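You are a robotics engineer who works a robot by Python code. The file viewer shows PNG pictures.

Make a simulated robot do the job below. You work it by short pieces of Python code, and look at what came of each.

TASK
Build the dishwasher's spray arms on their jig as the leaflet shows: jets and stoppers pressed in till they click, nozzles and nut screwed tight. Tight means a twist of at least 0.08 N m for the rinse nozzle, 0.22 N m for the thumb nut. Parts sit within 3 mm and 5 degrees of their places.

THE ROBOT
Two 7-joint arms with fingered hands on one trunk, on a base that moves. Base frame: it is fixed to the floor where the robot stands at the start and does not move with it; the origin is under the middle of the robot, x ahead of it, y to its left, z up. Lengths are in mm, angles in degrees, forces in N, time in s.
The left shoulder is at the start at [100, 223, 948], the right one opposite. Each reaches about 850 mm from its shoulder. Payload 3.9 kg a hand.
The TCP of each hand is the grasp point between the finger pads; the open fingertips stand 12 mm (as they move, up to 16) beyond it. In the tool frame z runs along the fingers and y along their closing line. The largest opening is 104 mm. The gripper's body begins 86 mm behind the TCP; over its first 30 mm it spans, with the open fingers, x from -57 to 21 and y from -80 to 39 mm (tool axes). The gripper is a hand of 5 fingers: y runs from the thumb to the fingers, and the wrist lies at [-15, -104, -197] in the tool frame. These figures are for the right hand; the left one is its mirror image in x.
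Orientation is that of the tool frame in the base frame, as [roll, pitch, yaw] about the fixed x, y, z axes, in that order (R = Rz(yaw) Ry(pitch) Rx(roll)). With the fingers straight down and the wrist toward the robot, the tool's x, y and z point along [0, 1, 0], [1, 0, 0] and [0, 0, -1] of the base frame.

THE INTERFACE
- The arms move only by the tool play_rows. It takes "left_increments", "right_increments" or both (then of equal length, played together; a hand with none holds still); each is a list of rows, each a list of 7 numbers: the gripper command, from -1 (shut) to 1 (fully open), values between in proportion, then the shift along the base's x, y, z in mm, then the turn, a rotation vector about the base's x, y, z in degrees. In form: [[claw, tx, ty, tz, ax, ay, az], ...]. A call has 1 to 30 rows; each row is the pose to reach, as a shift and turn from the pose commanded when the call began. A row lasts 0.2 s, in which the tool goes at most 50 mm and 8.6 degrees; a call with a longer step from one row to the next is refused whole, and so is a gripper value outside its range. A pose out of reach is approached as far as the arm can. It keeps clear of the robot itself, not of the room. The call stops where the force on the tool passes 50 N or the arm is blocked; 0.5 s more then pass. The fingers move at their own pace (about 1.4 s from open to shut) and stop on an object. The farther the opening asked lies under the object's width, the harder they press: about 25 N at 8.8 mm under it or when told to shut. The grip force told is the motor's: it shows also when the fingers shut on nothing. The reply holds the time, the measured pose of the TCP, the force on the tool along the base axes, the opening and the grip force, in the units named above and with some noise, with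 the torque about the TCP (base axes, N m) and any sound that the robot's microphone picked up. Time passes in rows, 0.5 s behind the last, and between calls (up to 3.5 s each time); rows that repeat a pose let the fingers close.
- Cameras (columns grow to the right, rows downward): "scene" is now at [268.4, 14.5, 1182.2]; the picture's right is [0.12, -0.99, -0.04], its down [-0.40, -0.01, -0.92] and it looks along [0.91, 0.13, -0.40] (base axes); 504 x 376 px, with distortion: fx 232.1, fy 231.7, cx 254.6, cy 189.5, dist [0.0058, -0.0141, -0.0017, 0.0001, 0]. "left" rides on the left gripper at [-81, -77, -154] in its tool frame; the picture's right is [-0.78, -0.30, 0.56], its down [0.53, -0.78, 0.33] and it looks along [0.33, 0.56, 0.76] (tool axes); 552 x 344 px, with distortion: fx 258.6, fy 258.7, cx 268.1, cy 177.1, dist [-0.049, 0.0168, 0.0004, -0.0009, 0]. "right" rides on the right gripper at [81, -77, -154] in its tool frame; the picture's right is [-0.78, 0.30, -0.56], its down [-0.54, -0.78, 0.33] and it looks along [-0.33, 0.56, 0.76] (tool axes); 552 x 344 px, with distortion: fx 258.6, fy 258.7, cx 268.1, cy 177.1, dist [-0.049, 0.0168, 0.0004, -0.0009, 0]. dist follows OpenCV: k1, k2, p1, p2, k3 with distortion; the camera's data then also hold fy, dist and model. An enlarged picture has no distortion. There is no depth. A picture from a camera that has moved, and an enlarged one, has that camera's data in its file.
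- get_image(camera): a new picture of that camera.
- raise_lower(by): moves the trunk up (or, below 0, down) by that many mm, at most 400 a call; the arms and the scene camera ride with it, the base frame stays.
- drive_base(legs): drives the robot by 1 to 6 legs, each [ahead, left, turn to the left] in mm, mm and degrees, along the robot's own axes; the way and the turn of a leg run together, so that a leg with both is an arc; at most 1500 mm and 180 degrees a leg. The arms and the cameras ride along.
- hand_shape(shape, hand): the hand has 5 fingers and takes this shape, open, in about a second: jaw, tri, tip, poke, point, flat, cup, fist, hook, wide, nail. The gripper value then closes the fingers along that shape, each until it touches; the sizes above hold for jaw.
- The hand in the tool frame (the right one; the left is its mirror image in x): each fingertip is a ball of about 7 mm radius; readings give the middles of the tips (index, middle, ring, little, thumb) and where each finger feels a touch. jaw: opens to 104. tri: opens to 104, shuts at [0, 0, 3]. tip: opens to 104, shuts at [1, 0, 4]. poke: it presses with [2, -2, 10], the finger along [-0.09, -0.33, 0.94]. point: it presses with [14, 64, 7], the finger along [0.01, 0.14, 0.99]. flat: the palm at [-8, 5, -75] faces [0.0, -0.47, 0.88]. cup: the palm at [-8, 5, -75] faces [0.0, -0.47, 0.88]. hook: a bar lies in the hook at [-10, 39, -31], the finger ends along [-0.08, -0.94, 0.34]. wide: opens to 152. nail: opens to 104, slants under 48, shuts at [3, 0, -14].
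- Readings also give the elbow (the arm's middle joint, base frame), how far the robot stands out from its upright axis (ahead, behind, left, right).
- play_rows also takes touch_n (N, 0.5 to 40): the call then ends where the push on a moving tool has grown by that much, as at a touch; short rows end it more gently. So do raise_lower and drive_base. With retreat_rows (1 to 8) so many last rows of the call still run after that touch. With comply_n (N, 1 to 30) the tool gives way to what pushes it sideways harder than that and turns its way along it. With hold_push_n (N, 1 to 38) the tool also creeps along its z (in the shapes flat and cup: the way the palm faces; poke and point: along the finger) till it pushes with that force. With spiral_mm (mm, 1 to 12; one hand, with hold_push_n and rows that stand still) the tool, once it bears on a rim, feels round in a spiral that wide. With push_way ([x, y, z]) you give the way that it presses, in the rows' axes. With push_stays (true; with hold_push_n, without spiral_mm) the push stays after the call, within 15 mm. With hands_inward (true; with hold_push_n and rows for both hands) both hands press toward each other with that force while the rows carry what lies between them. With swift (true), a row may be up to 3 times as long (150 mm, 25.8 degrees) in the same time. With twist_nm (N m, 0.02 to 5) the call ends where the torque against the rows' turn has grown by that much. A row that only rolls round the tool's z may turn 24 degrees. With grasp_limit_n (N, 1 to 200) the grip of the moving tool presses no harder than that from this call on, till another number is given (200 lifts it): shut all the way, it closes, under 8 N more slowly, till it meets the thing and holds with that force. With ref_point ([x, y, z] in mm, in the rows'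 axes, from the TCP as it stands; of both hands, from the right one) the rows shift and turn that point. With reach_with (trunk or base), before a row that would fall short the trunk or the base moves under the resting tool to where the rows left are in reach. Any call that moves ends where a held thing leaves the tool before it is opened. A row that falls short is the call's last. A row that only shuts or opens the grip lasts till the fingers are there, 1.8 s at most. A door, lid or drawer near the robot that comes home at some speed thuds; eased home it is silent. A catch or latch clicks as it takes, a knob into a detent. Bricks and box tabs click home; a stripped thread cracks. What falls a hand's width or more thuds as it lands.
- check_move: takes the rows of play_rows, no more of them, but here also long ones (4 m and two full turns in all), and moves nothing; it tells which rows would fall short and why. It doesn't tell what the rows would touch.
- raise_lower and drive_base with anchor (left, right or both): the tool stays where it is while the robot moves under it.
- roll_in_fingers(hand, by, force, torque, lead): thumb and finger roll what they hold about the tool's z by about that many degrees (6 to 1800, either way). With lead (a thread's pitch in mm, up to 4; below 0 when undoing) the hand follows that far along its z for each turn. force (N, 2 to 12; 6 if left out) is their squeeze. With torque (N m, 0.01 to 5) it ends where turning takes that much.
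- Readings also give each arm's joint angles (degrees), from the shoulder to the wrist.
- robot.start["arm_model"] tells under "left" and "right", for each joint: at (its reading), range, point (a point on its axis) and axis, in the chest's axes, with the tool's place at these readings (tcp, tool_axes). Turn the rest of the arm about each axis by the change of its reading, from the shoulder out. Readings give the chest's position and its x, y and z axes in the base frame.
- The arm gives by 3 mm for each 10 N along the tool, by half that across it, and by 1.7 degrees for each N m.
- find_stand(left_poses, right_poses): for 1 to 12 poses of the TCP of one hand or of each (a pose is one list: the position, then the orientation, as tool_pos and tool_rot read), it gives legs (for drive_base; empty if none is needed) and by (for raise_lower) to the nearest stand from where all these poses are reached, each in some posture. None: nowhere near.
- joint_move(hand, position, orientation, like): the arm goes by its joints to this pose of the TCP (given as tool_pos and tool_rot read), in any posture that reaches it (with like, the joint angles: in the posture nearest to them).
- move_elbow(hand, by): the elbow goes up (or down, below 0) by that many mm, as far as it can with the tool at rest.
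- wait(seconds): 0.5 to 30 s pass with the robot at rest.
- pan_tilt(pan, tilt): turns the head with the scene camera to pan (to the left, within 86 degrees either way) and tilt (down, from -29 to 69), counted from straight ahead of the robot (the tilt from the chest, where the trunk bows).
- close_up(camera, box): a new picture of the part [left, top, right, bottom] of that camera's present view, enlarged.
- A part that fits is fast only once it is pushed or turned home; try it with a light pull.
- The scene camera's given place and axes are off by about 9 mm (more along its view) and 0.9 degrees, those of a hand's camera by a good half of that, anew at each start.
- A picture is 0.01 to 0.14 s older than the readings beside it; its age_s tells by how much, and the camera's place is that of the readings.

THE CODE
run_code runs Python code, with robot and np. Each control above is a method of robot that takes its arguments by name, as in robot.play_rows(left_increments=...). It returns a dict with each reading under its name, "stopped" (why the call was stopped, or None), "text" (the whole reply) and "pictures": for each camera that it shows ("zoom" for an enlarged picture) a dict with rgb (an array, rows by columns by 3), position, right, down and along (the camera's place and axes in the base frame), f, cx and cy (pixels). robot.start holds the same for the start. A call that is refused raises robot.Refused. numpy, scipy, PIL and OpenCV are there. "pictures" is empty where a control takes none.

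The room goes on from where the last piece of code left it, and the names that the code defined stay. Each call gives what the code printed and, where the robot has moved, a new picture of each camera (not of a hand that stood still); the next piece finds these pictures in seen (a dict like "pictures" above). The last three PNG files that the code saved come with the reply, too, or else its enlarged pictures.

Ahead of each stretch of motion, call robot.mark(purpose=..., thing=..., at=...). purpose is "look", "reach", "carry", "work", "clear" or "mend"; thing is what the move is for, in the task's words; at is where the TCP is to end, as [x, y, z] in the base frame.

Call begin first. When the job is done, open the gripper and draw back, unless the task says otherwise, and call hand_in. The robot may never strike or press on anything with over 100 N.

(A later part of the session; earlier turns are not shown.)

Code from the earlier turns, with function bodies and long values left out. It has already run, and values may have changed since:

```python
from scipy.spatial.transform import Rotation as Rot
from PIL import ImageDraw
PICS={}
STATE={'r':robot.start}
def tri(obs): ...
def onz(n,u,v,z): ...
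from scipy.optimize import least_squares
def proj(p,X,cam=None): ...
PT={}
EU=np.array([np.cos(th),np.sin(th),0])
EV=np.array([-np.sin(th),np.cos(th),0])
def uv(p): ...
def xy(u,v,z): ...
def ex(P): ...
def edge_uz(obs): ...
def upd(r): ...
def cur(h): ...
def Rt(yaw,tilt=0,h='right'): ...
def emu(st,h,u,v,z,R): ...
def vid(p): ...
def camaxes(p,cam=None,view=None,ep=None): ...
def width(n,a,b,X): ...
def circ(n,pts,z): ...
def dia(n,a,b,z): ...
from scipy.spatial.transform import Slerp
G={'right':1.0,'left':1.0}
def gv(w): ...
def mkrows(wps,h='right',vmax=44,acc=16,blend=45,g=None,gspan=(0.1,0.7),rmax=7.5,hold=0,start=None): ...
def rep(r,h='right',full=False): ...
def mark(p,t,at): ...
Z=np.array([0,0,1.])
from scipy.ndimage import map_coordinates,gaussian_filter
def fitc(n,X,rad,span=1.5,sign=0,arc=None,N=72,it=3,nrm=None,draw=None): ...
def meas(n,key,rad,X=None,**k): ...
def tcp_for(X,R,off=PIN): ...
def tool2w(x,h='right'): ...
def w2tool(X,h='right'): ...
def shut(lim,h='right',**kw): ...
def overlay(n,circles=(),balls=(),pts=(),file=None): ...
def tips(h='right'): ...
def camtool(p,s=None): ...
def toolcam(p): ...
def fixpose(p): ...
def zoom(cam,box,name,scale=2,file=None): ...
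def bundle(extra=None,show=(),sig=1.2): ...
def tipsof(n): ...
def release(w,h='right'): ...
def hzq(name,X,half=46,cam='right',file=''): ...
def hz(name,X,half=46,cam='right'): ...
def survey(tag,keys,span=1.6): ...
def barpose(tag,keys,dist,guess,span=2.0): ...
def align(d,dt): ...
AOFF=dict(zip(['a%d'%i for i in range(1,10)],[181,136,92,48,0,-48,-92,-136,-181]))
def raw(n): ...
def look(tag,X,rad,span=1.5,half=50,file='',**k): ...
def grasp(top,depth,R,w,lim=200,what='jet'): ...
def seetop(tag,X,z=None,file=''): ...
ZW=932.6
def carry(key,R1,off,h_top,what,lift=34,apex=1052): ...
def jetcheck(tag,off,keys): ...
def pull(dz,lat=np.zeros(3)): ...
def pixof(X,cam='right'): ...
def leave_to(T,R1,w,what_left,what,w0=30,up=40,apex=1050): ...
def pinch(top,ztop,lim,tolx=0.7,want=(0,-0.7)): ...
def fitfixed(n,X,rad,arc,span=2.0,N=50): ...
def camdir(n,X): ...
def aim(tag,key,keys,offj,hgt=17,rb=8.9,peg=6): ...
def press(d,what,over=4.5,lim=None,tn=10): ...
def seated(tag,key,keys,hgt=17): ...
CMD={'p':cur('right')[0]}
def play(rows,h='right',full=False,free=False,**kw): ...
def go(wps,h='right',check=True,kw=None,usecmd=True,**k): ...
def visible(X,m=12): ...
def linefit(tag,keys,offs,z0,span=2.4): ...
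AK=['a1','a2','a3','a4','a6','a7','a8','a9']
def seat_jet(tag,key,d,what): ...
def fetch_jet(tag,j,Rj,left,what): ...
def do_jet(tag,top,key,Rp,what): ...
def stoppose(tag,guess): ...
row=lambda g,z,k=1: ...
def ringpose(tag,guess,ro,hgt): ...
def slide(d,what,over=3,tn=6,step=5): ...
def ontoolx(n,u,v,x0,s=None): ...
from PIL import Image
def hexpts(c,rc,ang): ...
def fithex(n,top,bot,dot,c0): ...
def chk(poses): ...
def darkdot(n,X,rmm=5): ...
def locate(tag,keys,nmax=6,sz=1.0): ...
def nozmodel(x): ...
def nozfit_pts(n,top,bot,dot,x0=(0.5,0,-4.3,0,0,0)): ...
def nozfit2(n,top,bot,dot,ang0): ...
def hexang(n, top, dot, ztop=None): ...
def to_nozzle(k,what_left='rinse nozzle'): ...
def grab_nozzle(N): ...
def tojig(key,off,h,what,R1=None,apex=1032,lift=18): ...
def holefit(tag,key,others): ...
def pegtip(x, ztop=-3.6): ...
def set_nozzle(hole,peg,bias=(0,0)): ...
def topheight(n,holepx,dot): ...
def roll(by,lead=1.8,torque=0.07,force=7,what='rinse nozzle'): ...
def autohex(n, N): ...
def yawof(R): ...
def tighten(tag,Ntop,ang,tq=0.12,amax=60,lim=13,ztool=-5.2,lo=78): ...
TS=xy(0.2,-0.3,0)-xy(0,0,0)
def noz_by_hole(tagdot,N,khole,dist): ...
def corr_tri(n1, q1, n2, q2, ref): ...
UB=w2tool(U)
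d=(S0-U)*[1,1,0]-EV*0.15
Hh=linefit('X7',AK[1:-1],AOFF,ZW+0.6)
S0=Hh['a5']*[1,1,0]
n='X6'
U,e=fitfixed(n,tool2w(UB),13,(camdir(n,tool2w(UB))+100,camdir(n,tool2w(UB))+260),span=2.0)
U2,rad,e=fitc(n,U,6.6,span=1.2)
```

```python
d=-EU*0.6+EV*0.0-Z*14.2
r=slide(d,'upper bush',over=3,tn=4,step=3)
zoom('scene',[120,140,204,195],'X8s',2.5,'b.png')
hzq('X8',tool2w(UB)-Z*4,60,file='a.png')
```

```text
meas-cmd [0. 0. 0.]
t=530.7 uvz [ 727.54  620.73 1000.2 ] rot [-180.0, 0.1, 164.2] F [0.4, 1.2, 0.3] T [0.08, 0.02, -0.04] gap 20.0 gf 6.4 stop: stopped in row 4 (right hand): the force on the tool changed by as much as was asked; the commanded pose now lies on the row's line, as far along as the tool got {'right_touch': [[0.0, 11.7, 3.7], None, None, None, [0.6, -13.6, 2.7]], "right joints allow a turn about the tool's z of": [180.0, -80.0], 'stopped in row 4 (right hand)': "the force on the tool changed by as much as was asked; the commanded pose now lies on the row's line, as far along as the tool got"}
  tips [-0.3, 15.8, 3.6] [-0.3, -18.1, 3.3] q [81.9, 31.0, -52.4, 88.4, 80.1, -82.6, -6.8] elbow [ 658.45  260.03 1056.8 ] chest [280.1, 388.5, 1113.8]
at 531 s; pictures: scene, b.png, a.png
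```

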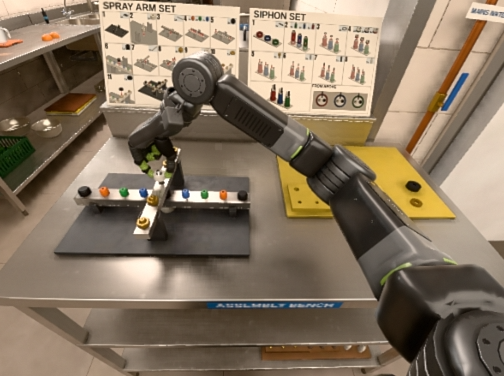

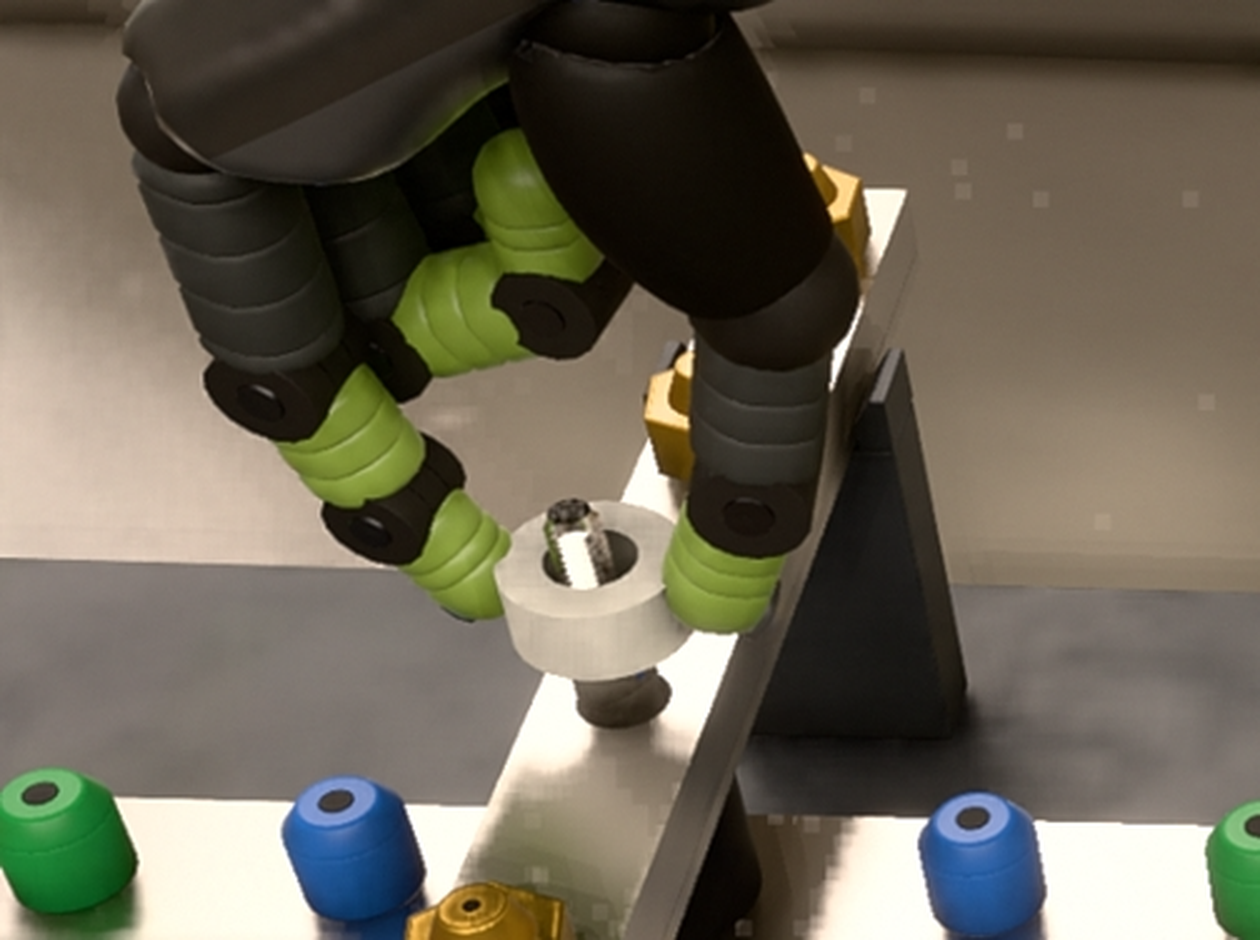

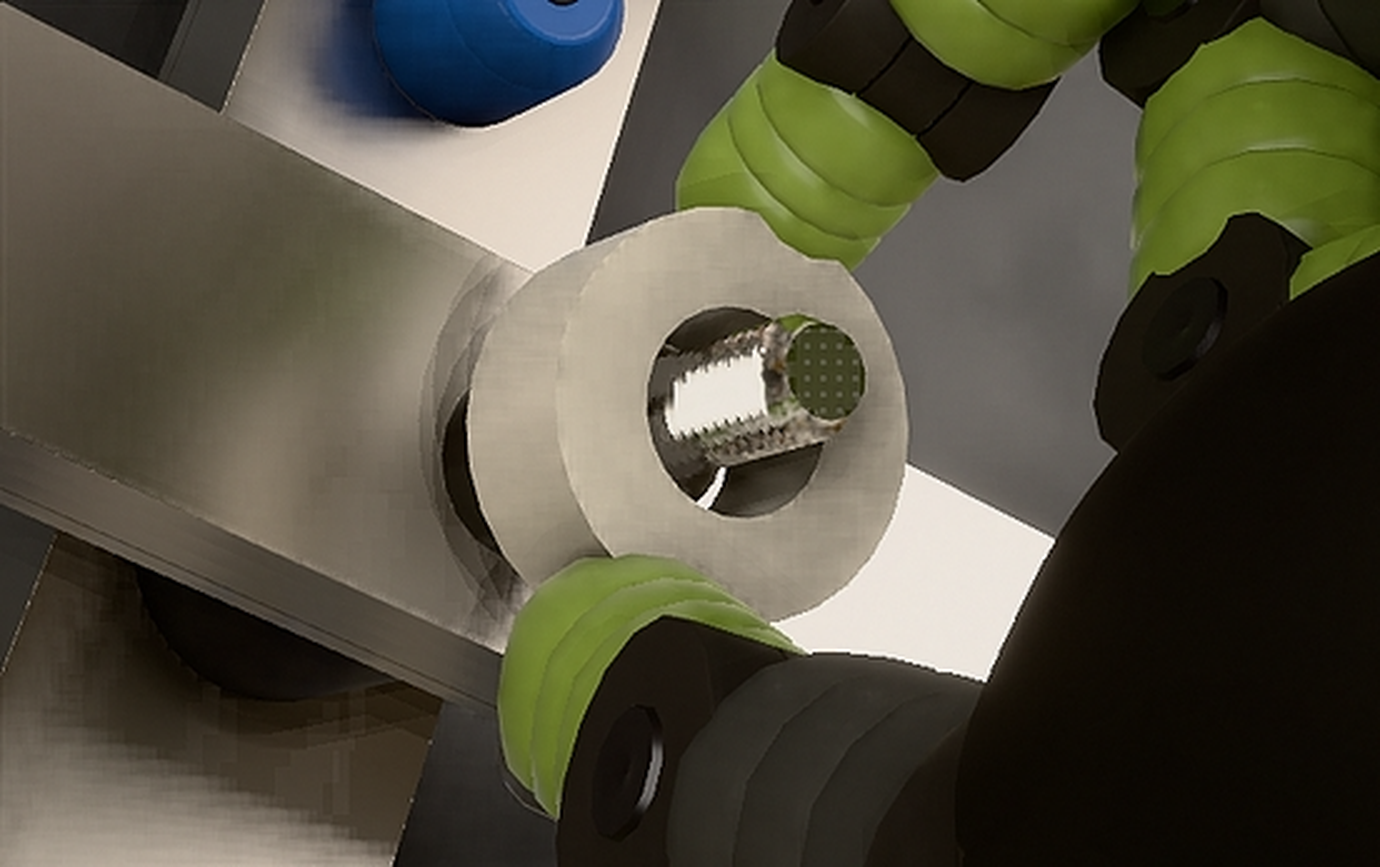

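```python
Hh=linefit('X9',AK[1:-1],AOFF,ZW+0.6);S0=Hh['a5']*[1,1,0];print(uv(Hh['a5']))
def ringfit(n,X0,ro,ri,hgt,arcs,ztool=None,draw='a.png',span0=1.6):
    p=PICS[n];s=p['scale'];img=gaussian_filter(np.asarray(p['rgb'],float),(0.7,0.7,0));a0=camdir(n,X0)
    def frame(x):
        Rr=Rot.from_rotvec(EU*x[3]+EV*x[4],degrees=True);return X0+EU*x[0]+EV*x[1]+Z*x[2],Rr.apply(EU),Rr.apply(EV),Rr.apply(Z)
    def pts(x,rad,dz,a,dr=0):
        c,e1,e2,e3=frame(x);a=np.radians(a);D=np.cos(a)[:,None]*e1+np.sin(a)[:,None]*e2
        return c-e3*dz+D[:,None,:]*(rad+np.atleast_1d(dr))[None,:,None]
    x=np.zeros(5);span=span0
    for it in range(4):
        obs=[]
        for rad,dz,(b0,b1) in arcs:
            a=a0+np.arange(b0,b1,5.);dr=np.linspace(-span,span,41);Q=proj(p,pts(x,rad,dz,a,dr));q=(Q+0.5)/s-0.5
            V=np.stack([map_coordinates(img[...,c],[q[...,1],q[...,0]],order=1,mode='nearest') for c in range(3)],-1)
            m=gaussian_filter(np.linalg.norm(np.gradient(V,axis=1),axis=2),(0,1.2));i=m.argmax(1);E=Q[np.arange(len(a)),i]
            t=proj(p,pts(x,rad,dz,a+1))[:,0]-proj(p,pts(x,rad,dz,a-1))[:,0];nn=np.c_[t[:,1],-t[:,0]];nn/=np.linalg.norm(nn,axis=1)[:,None]
            obs.append((rad,dz,a,E,nn))
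        f=lambda x:np.concatenate([((proj(p,pts(x,rad,dz,a))[:,0]-E)*nn).sum(1) for rad,dz,a,E,nn in obs]+[[x[2]*4]])
        sol=least_squares(f,x,loss='cauchy',f_scale=1.5);x=sol.x;span=max(0.5,span*0.6)
    c,e1,e2,e3=frame(x);print('  top',uv(c),'bottom',uv(c-e3*hgt),'tilt(u,v)',np.degrees([e3@EU,e3@EV]).round(1),'res',np.median(np.abs(sol.fun)).round(2),'tool',w2tool(c))
    if draw:
        im=Image.fromarray(np.asarray(p['rgb']).astype(np.uint8));im=im.resize((int(im.width*s),int(im.height*s)),Image.LANCZOS);dd=ImageDraw.Draw(im)
        for rad,dz,_ in arcs:dd.line([tuple(v) for v in proj(p,pts(x,rad,dz,np.linspace(0,360,73)))[:,0]],fill='lime')
        im.save(draw)
    return c,e3
ARC_UB=[(13,0,(150,250)),(6.58,0,(-100,130)),(13,12,(-85,25)),(13,0,(-30,30))]
c6,e6=ringfit('X6',U2,13,6.58,12,ARC_UB,draw='b.png')
c8,e8=ringfit('X8',tool2w([-0.6,-0.5,1.2]),13,6.58,12,ARC_UB)
for z in (1008,1009,1010,1011):print(z,uv(onz('X8',826,371,z)))
```

```text
line shift [ 1.83 -1.45 -0.16] turn -0.02 n 4 res 0.2
[728.13 620.75 933.04]
  top [ 729.07  621.83 1000.91] bottom [728.83 621.84 988.92] tilt(u,v) [ 1.2 -0.1] res 0.38 tool [-1.45  1.2  -0.71]
  top [728.09 620.01 999.31] bottom [728.44 620.43 987.32] tilt(u,v) [-1.7 -2. ] res 0.39 tool [-0.6  -0.68  0.89]
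1008 [ 728.5   621.25 1008.  ]
1009 [ 727.9   620.79 1009.  ]
1010 [ 727.29  620.34 1010.  ]
1011 [ 726.69  619.88 1011.  ]
at 531 s; pictures: b.png, a.png
```

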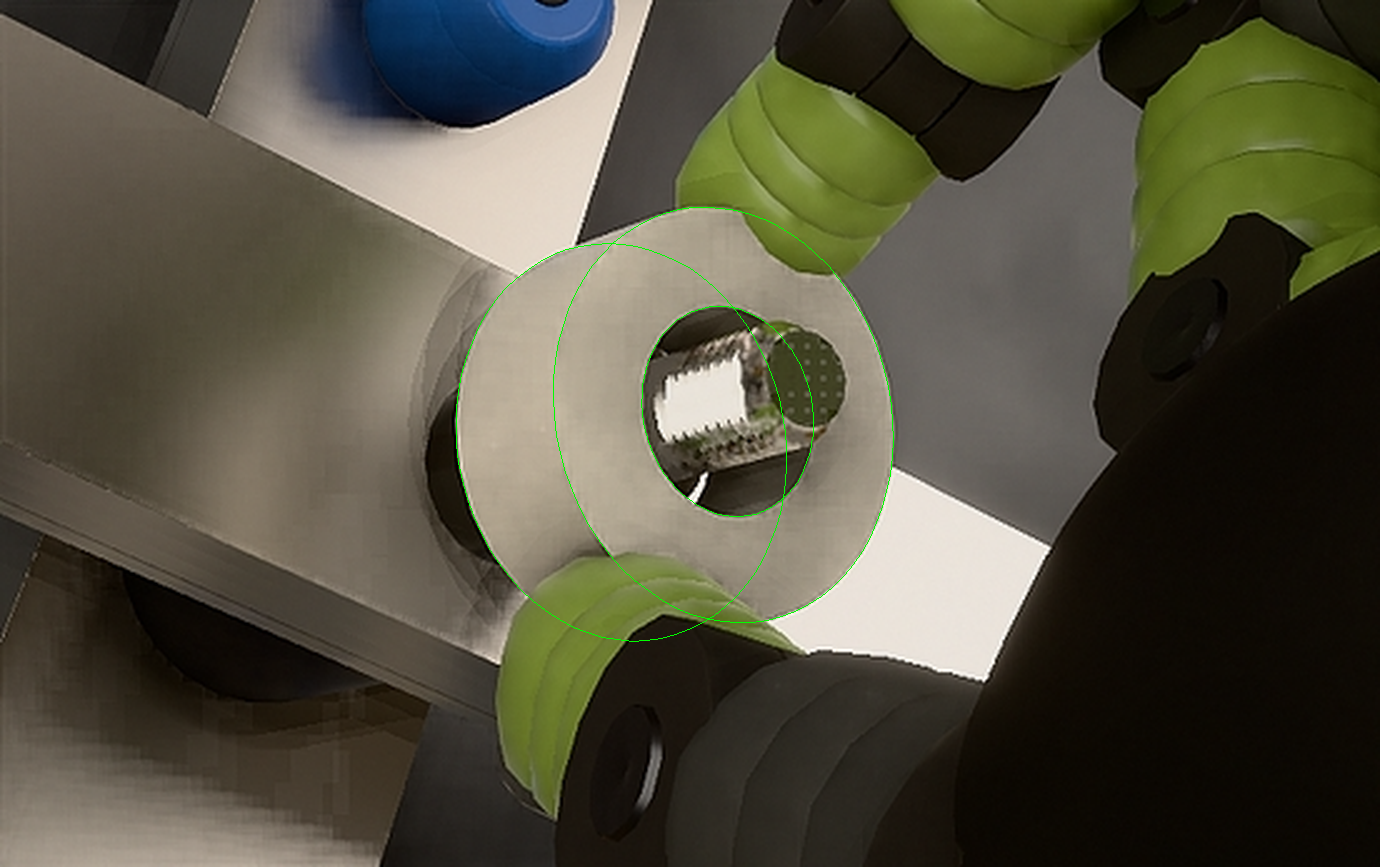

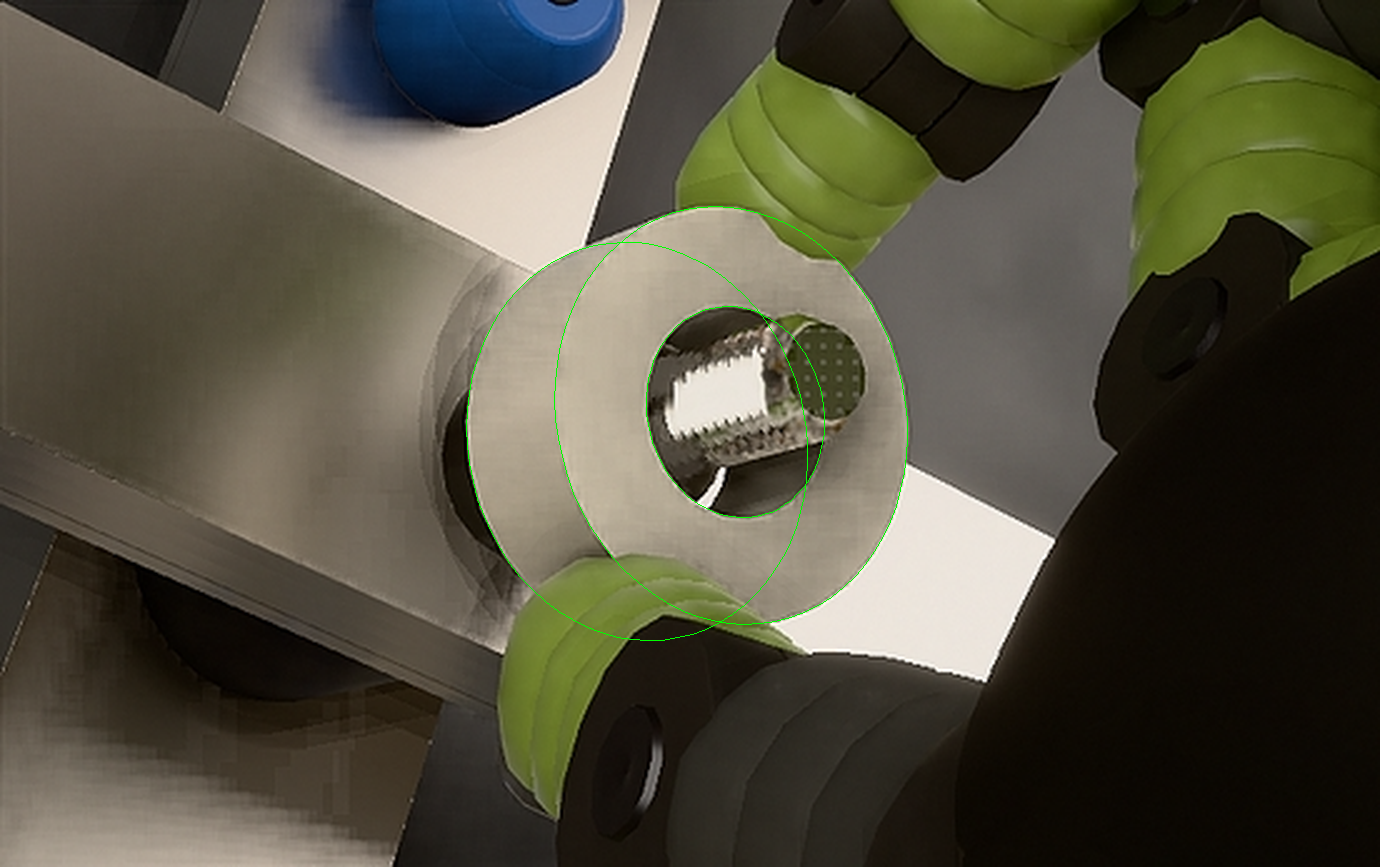

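```python
def rel(nh,ns,tip_h,tip_s,c,ztip,r_in=6.58,guess_s=None):
    tip=onz(nh,*tip_h,ztip);dq=proj(ns,tip)-np.array(tip_s,float)
    g=onz(ns,*guess_s,c[2]);Y,rad,e=fitc(ns,g,r_in,span=1.2,arc=(60,300));qs=proj(ns,Y)
    X,er=tri([(nh,*proj(nh,c)),(ns,*(qs+dq))]);print(ns,qs.round(1),round(rad,2),round(e,2),'bush top - tip',uv(X-tip),er,'tool',w2tool(X));return X-tip
zoom('scene',[140,160,182,188],'X8z',2.5,'b.png')
rel('X6','X6s',(805,378),(571,511),c6,1010.3,guess_s=(588,556))
rel('X8','X8s',(826,371),(570,511),c8,1008.8,guess_s=(591,558))
hzq('X8l',xy(727,621,995),46,cam='left',file='c.png')
```

```text
X6s [587.7 555.1] 6.47 0.08 bush top - tip [-0.09 -0.71 -7.89] [0.1, 0.1] tool [-0.66  0.59 -2.21]
X8s [590.3 559.3] 6.51 0.13 bush top - tip [-0.62 -1.31 -8.27] [0.1, 0.1] tool [ 0.06 -1.16 -0.33]
at 531 s; pictures: b.png, c.png
```

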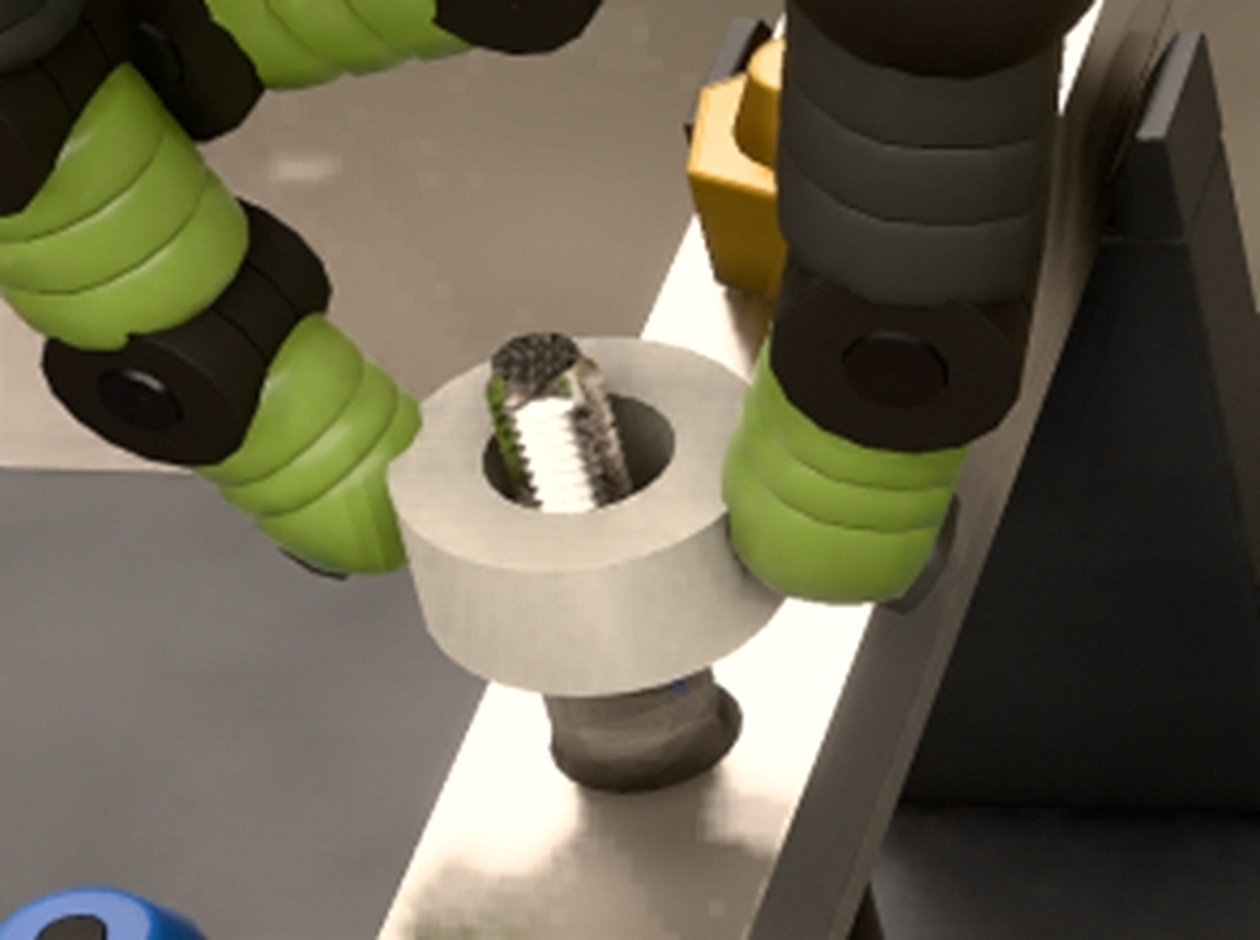

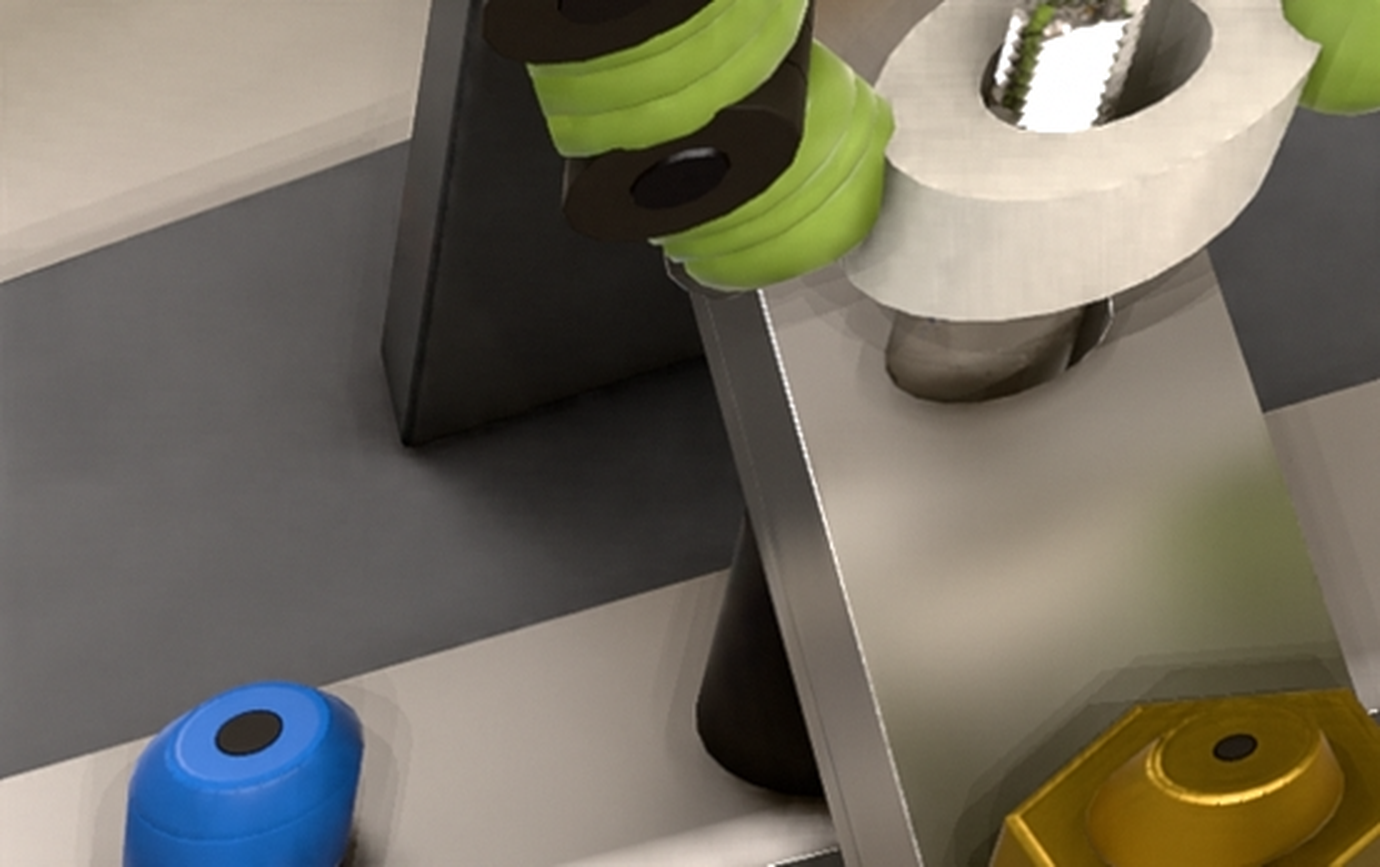

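```python
p,R=cur('right');dl=EU*0.45+EV*1.15;mark('carry','upper bush',p+dl-Z*14.5)
rows=[[-1,*map(float,dl*0.7+Z*0.3),0,0,0],[-1,*map(float,dl+Z*0.2),0,0,0]]+[[-1,*map(float,dl-Z*z),0,0,0] for z in (1,3,6,9,12,14.5,16.5,18.5,20)]
r=play(rows,full=True,touch_n=4)
zoom('scene',[120,140,204,195],'X10s',2.5,'b.png')
hzq('X10',tool2w(UB)-Z*4,60,file='a.png')
```

```text
meas-cmd [0. 0. 0.]
t=533.4 uvz [727.1  622.38 985.8 ] rot [-180.0, 0.1, 164.2] F [-0.1, 1.1, 2.2] T [0.01, -0.04, 0.0] gap 21.3 gf 7.0 stop: stopped in row 11 (right hand): the force on the tool changed by as much as was asked; the commanded pose now lies on the row's line, as far along as the tool got {'right_touch': [[-0.2, 12.0, 4.4], None, None, None, [-0.2, -11.5, 2.0]], "right joints allow a turn about the tool's z of": [180.0, -80.0], 'stopped in row 11 (right hand)': "the force on the tool changed by as much as was asked; the commanded pose now lies on the row's line, as far along as the tool got"}
  tips [-0.3, 15.8, 3.6] [-0.5, -17.8, 2.1] q [80.1, 31.2, -52.7, 88.7, 79.1, -81.3, -7.3] elbow [ 658.16  257.01 1045.4 ] chest [278.7, 388.3, 1114.6]
at 533 s; pictures: scene, right, b.png, a.png
```

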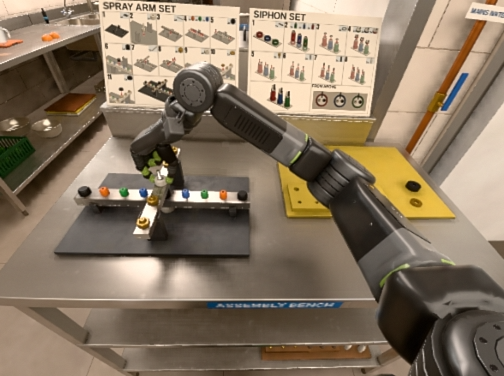

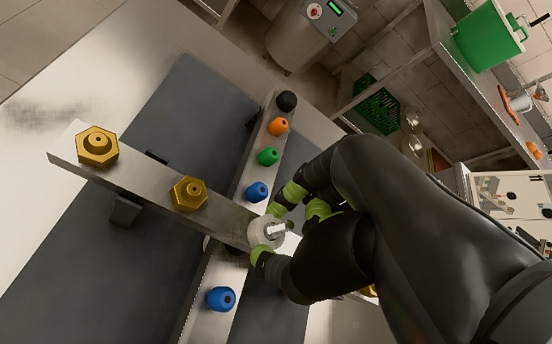

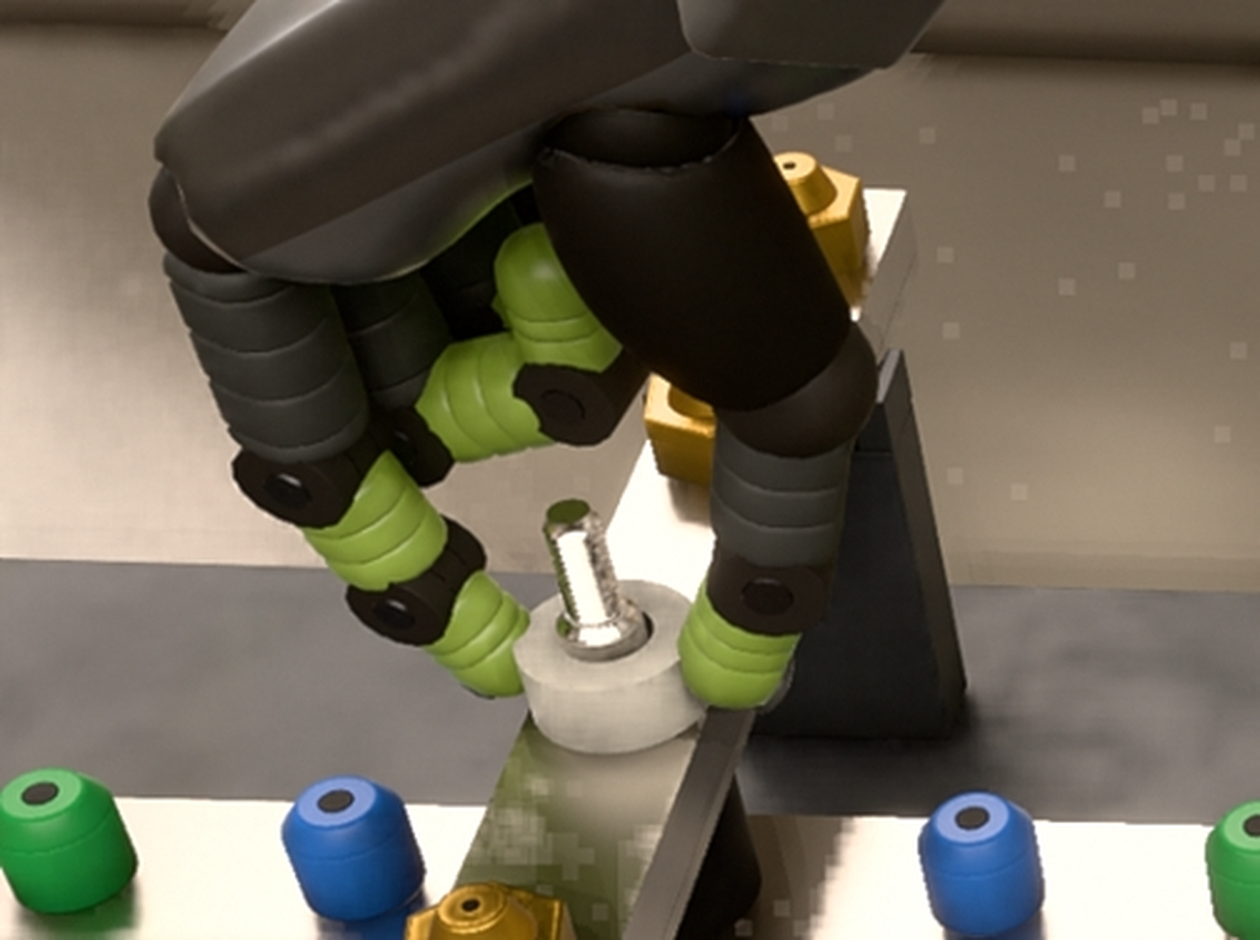

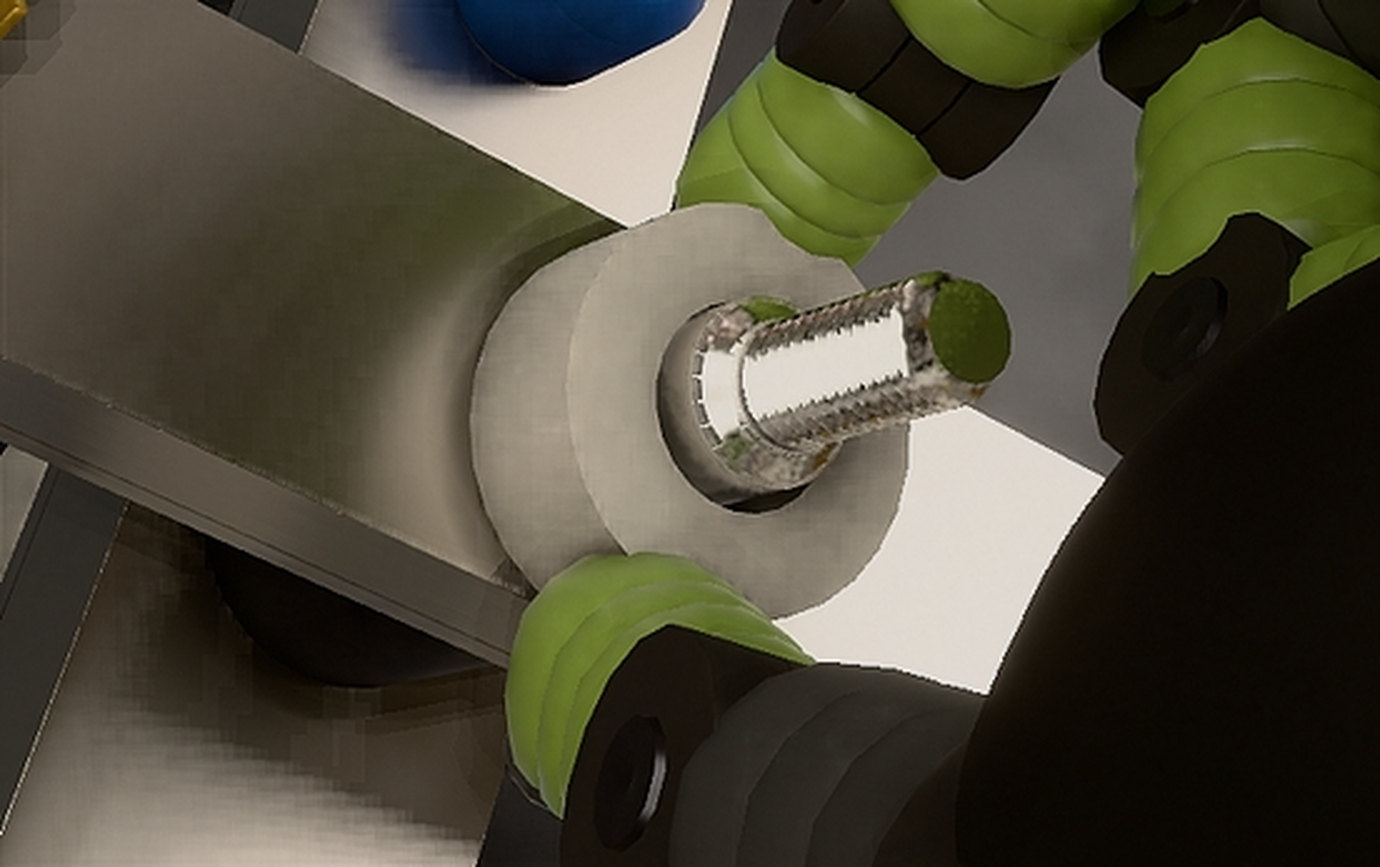

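```python
p,R=cur('right');R1=Rt(35);T=tcp_for(PT['wa']+TS,R1,[1.5,0,0]);T[2]=950.0
mark('clear','upper bush',p+Z*50);release(34);mark('reach','washer',T*[1,1,0]+Z*895)
S=Slerp([0,1],Rot.concatenate([R,R1]))
wp=[(p*[1,1,0]+Z*1056,R,28),(xy(738,430,1050),S(0.4),120),(T+Z*40,R1,40),(T,R1)]
r=go(wp,g=1.0,gspan=(0.45,0.95),hold=1,acc=13)
r=upd(robot.hand_shape(shape='nail',hand='right'));G['right']=1.0;rep(r,full=True);print(STATE['r']['right_fingertips'])
t=locate('Y1',['hn4','hn3','hn2','hj3'],sz=2)
hzq('Y1',PT['wa']-Z*3,46,file='a.png')
hzq('Y1n',PT['nut']-Z*3,46,file='c.png')
zoom('scene',[380,165,464,220],'Y1s',2.5,'b.png')
```

```text
meas-cmd [ 0.28 -0.35 -0.5 ]
t=535.0 uvz [727.37 622.03 985.3 ] rot [-180.0, 0.1, 164.2] F [-0.1, -1.3, 0.4] T [0.0, 0.01, -0.02] gap 32.9 gf 0.2 stop: None {'left_mean force': [0.15, -0.08, 0.09], 'right_mean force': [-0.04, 0.41, 0.65], "right joints allow a turn about the tool's z of": [180.0, -80.0]}
  meas-cmd [-0.33  1.4  -1.3 ]
t=540.2 uvz [756.38 -34.84 948.7 ] rot [-179.7, -0.2, 113.4] F [-0.8, 0.2, 0.1] T [-0.03, 0.02, -0.03] gap 98.1 gf 0.1 stop: None {"right joints allow a turn about the tool's z of": [230.0, -60.0]}
  tips [0.5, 57.6, 1.6] [0.2, -58.6, 2.3] q [72.4, 115.9, -74.4, 81.6, 127.0, -59.3, -48.0] elbow [ 384.8   -64.61 1161.9 ] chest [278.0, 385.2, 1113.7]
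t=541.1 uvz [756.3  -34.96 948.6 ] rot [-179.7, -0.2, 113.4] F [0.0, 0.5, 1.0] T [0.0, -0.01, -0.03] gap 98.1 gf 0.1 stop: None {}
  tips [0.5, 57.6, 1.6] [0.2, -58.6, 2.3] q [72.4, 115.9, -74.4, 81.5, 127.1, -59.3, -48.0] elbow [ 384.8   -64.61 1161.9 ] chest [277.9, 385.1, 1113.7]
[[0.5, 57.6, 1.6], [-9.0, -5.1, -47.5], [-24.7, -6.7, -55.4], [-36.5, -8.6, -61.7], [0.2, -58.6, 2.3]]
  locate [-0.25 -0.29 -0.12] ['hn4', 'hn3', 'hn2'] res 0.2
at 541 s; pictures: scene, right, a.png, c.png, b.png
```

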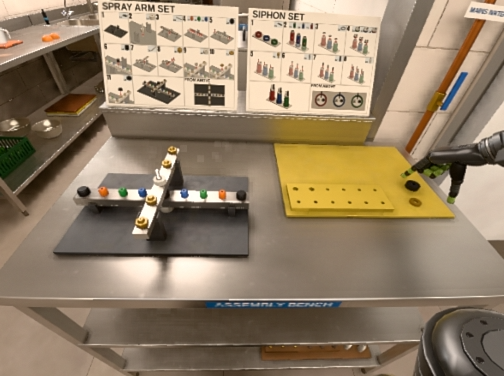

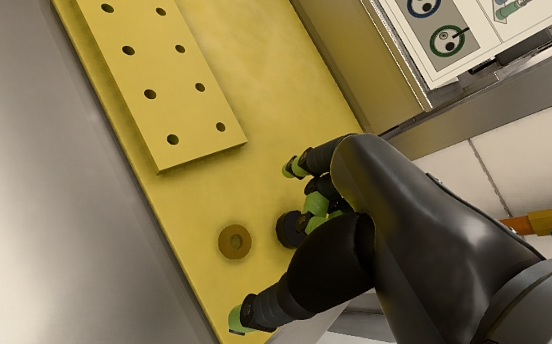

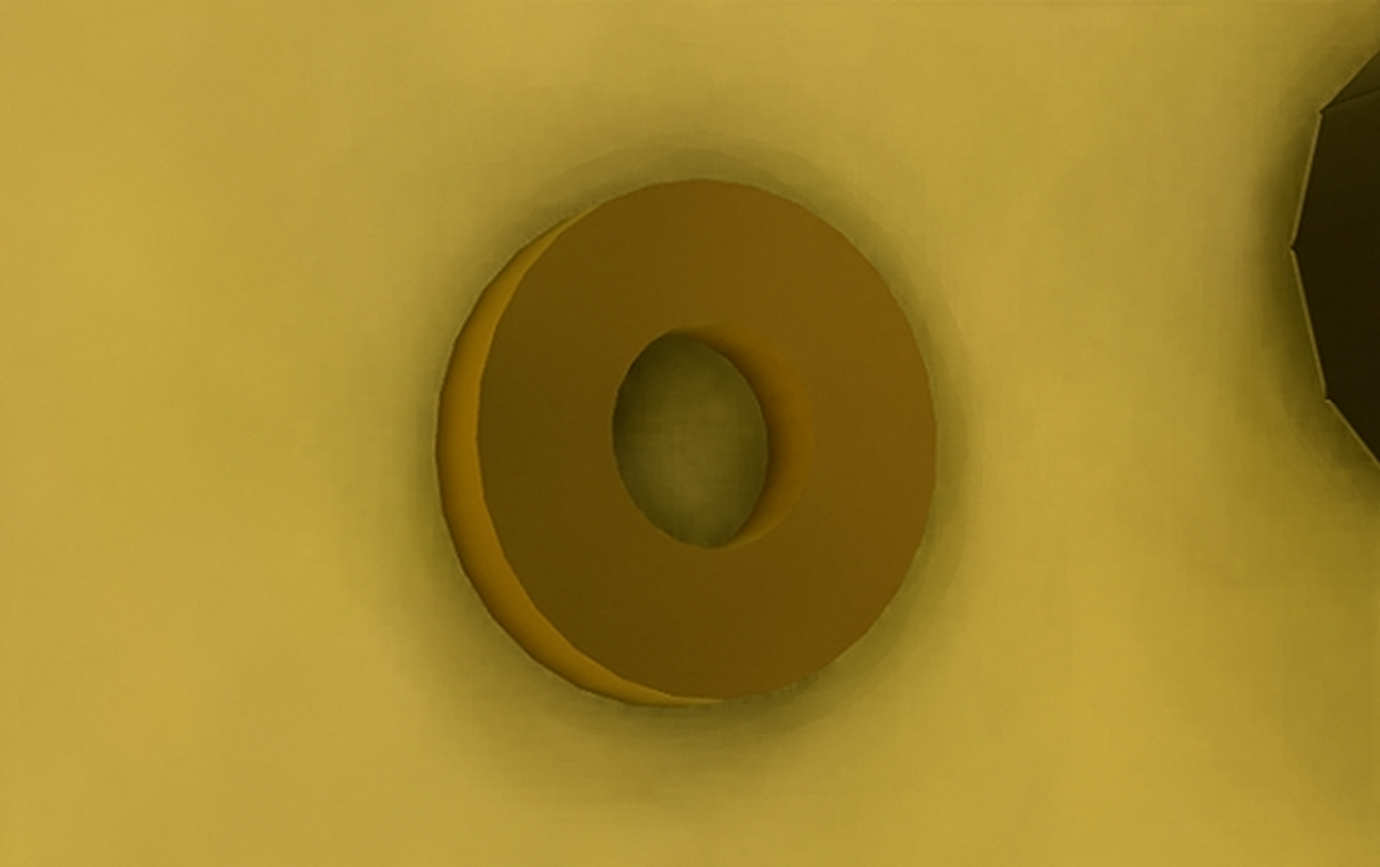

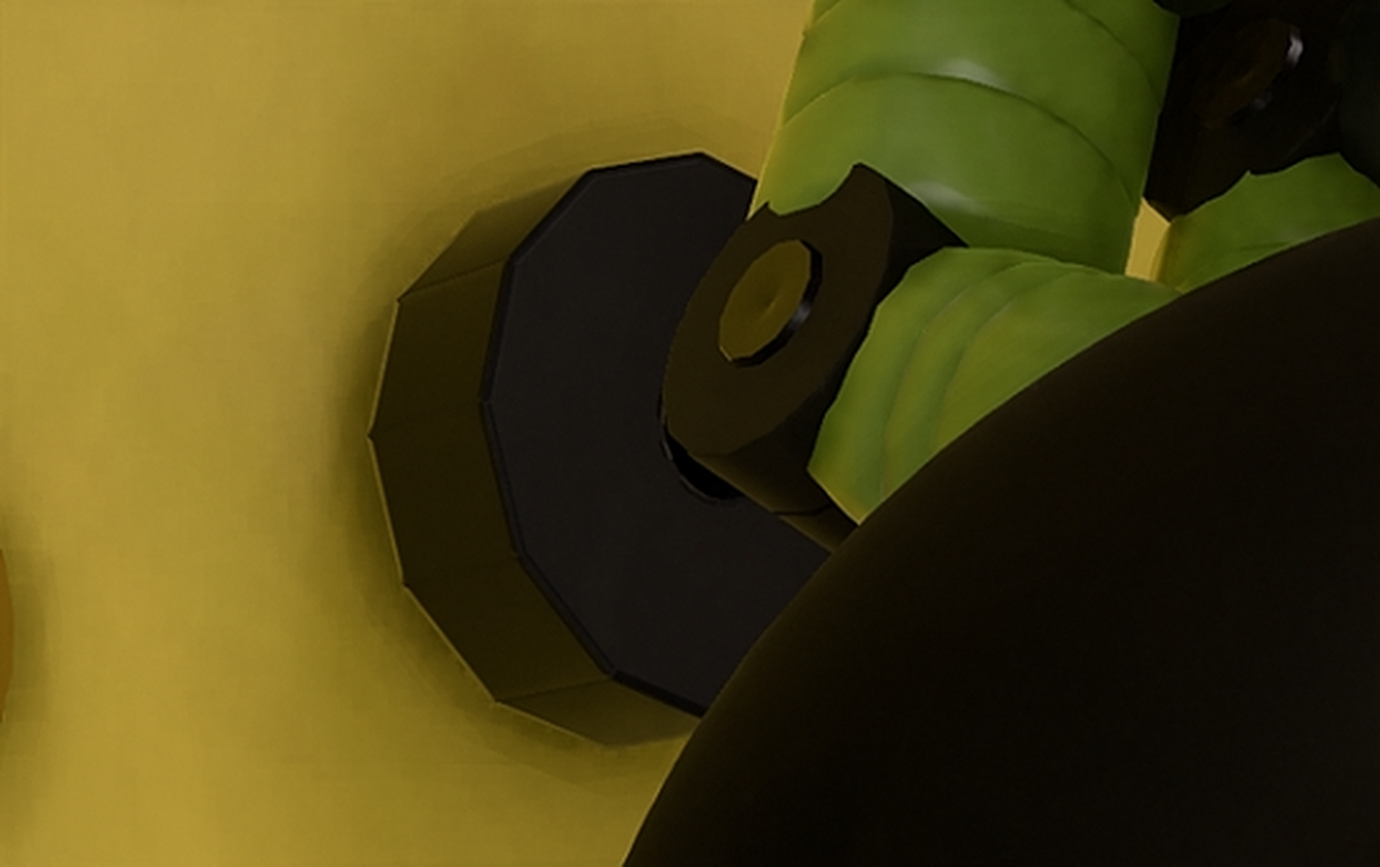

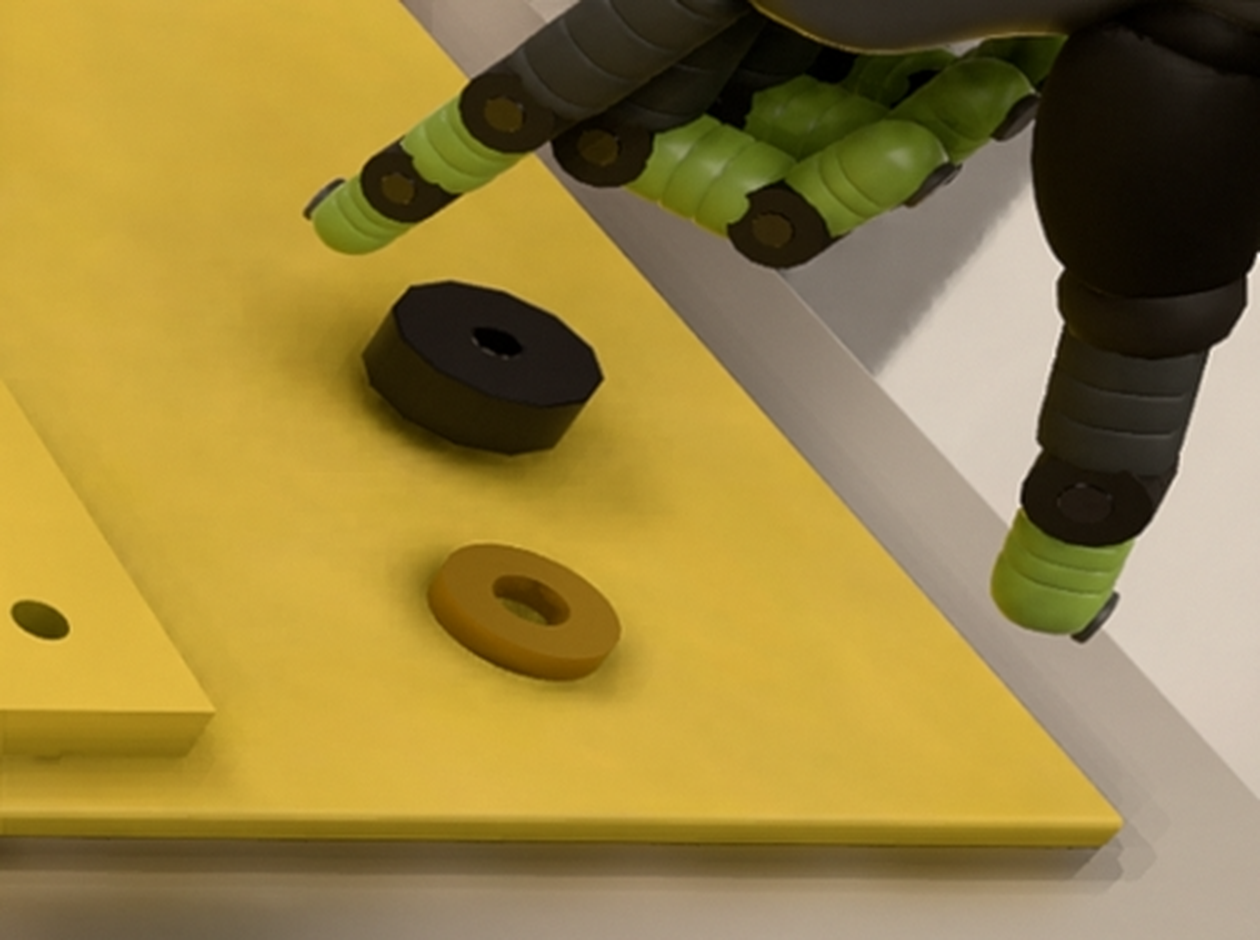

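```python
n='Y1';a=camdir(n,PT['wa']);Wt,e=fitfixed(n,PT['wa']+t,15,(a+110,a+250),span=2.0);Wt,rad,e=fitc(n,Wt,15,span=0.8);print(uv(Wt),rad,e)
for hh in (4,5,6):print(hh,uv(fitfixed(n,Wt-Z*hh,rad,(a-70,a+70),span=1.2)[0]-Wt))
p0=seen['right'] if False else None
hzq('Y2',xy(725,-50,889.3),120,file='')
for px in [(300,808),(1120,820)]:print('mat edge',uv(onz('Y1s',*px,889.3)-onz('Y1s',530,600,894.3)+Wt))
p,R=cur('right');T=tcp_for(Wt,R,[1.2,0,0]);T[2]=904;mark('reach','washer',T*[1,1,0]+Z*897);CMD['p']=p
r=go([(T,R)],g=gv(40),gspan=(0,0.6),hold=2,vmax=12,acc=5)
print(STATE['r']['right_fingertips'])
t=locate('Y3',['hn4','hn3','hn2','hj3'],sz=2)
hzq('Y3',Wt,60);overlay('Y3',balls=tips(),circles=[(Wt,15,'lime')],file='a.png')
zoom('scene',[380,165,464,220],'Y3s',2.5,'b.png')
```

```text
[755.4  -35.13 895.07] 14.94056522750381 0.02614054441877053
4 [-0.83  0.21 -4.  ]
5 [-0.43  0.1  -5.  ]
6 [-0.02  0.01 -6.  ]
mat edge [708.22  30.94 890.07]
mat edge [ 707.17 -119.33  890.07]
  meas-cmd [ 0.2  -0.27 -0.4 ]
t=542.8 uvz [756.29 -36.39 903.6 ] rot [-179.7, -0.2, 113.4] F [0.5, 0.1, 0.1] T [0.02, 0.01, 0.0] gap 40.5 gf 0.0 stop: None {'left_mean force': [-0.69, 0.29, 0.25], 'right_mean force': [0.01, 0.05, -0.08], "right joints allow a turn about the tool's z of": [40.0, -80.0]}
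  tips [2.2, 26.7, -14.0] [0.8, -27.7, -14.4] q [74.5, 114.9, -83.0, 81.9, 129.1, -53.4, -52.0] elbow [ 383.17  -62.19 1156.1 ] chest [277.9, 385.1, 1113.7]
[[2.2, 26.7, -14.0], [-9.0, -5.1, -47.5], [-24.7, -6.7, -55.4], [-36.5, -7.7, -61.8], [0.8, -27.7, -14.4]]
  locate [ 0.91 -0.24 -0.55] ['hn4', 'hn3'] res 0.2
at 543 s; pictures: scene, right, a.png, b.png
```

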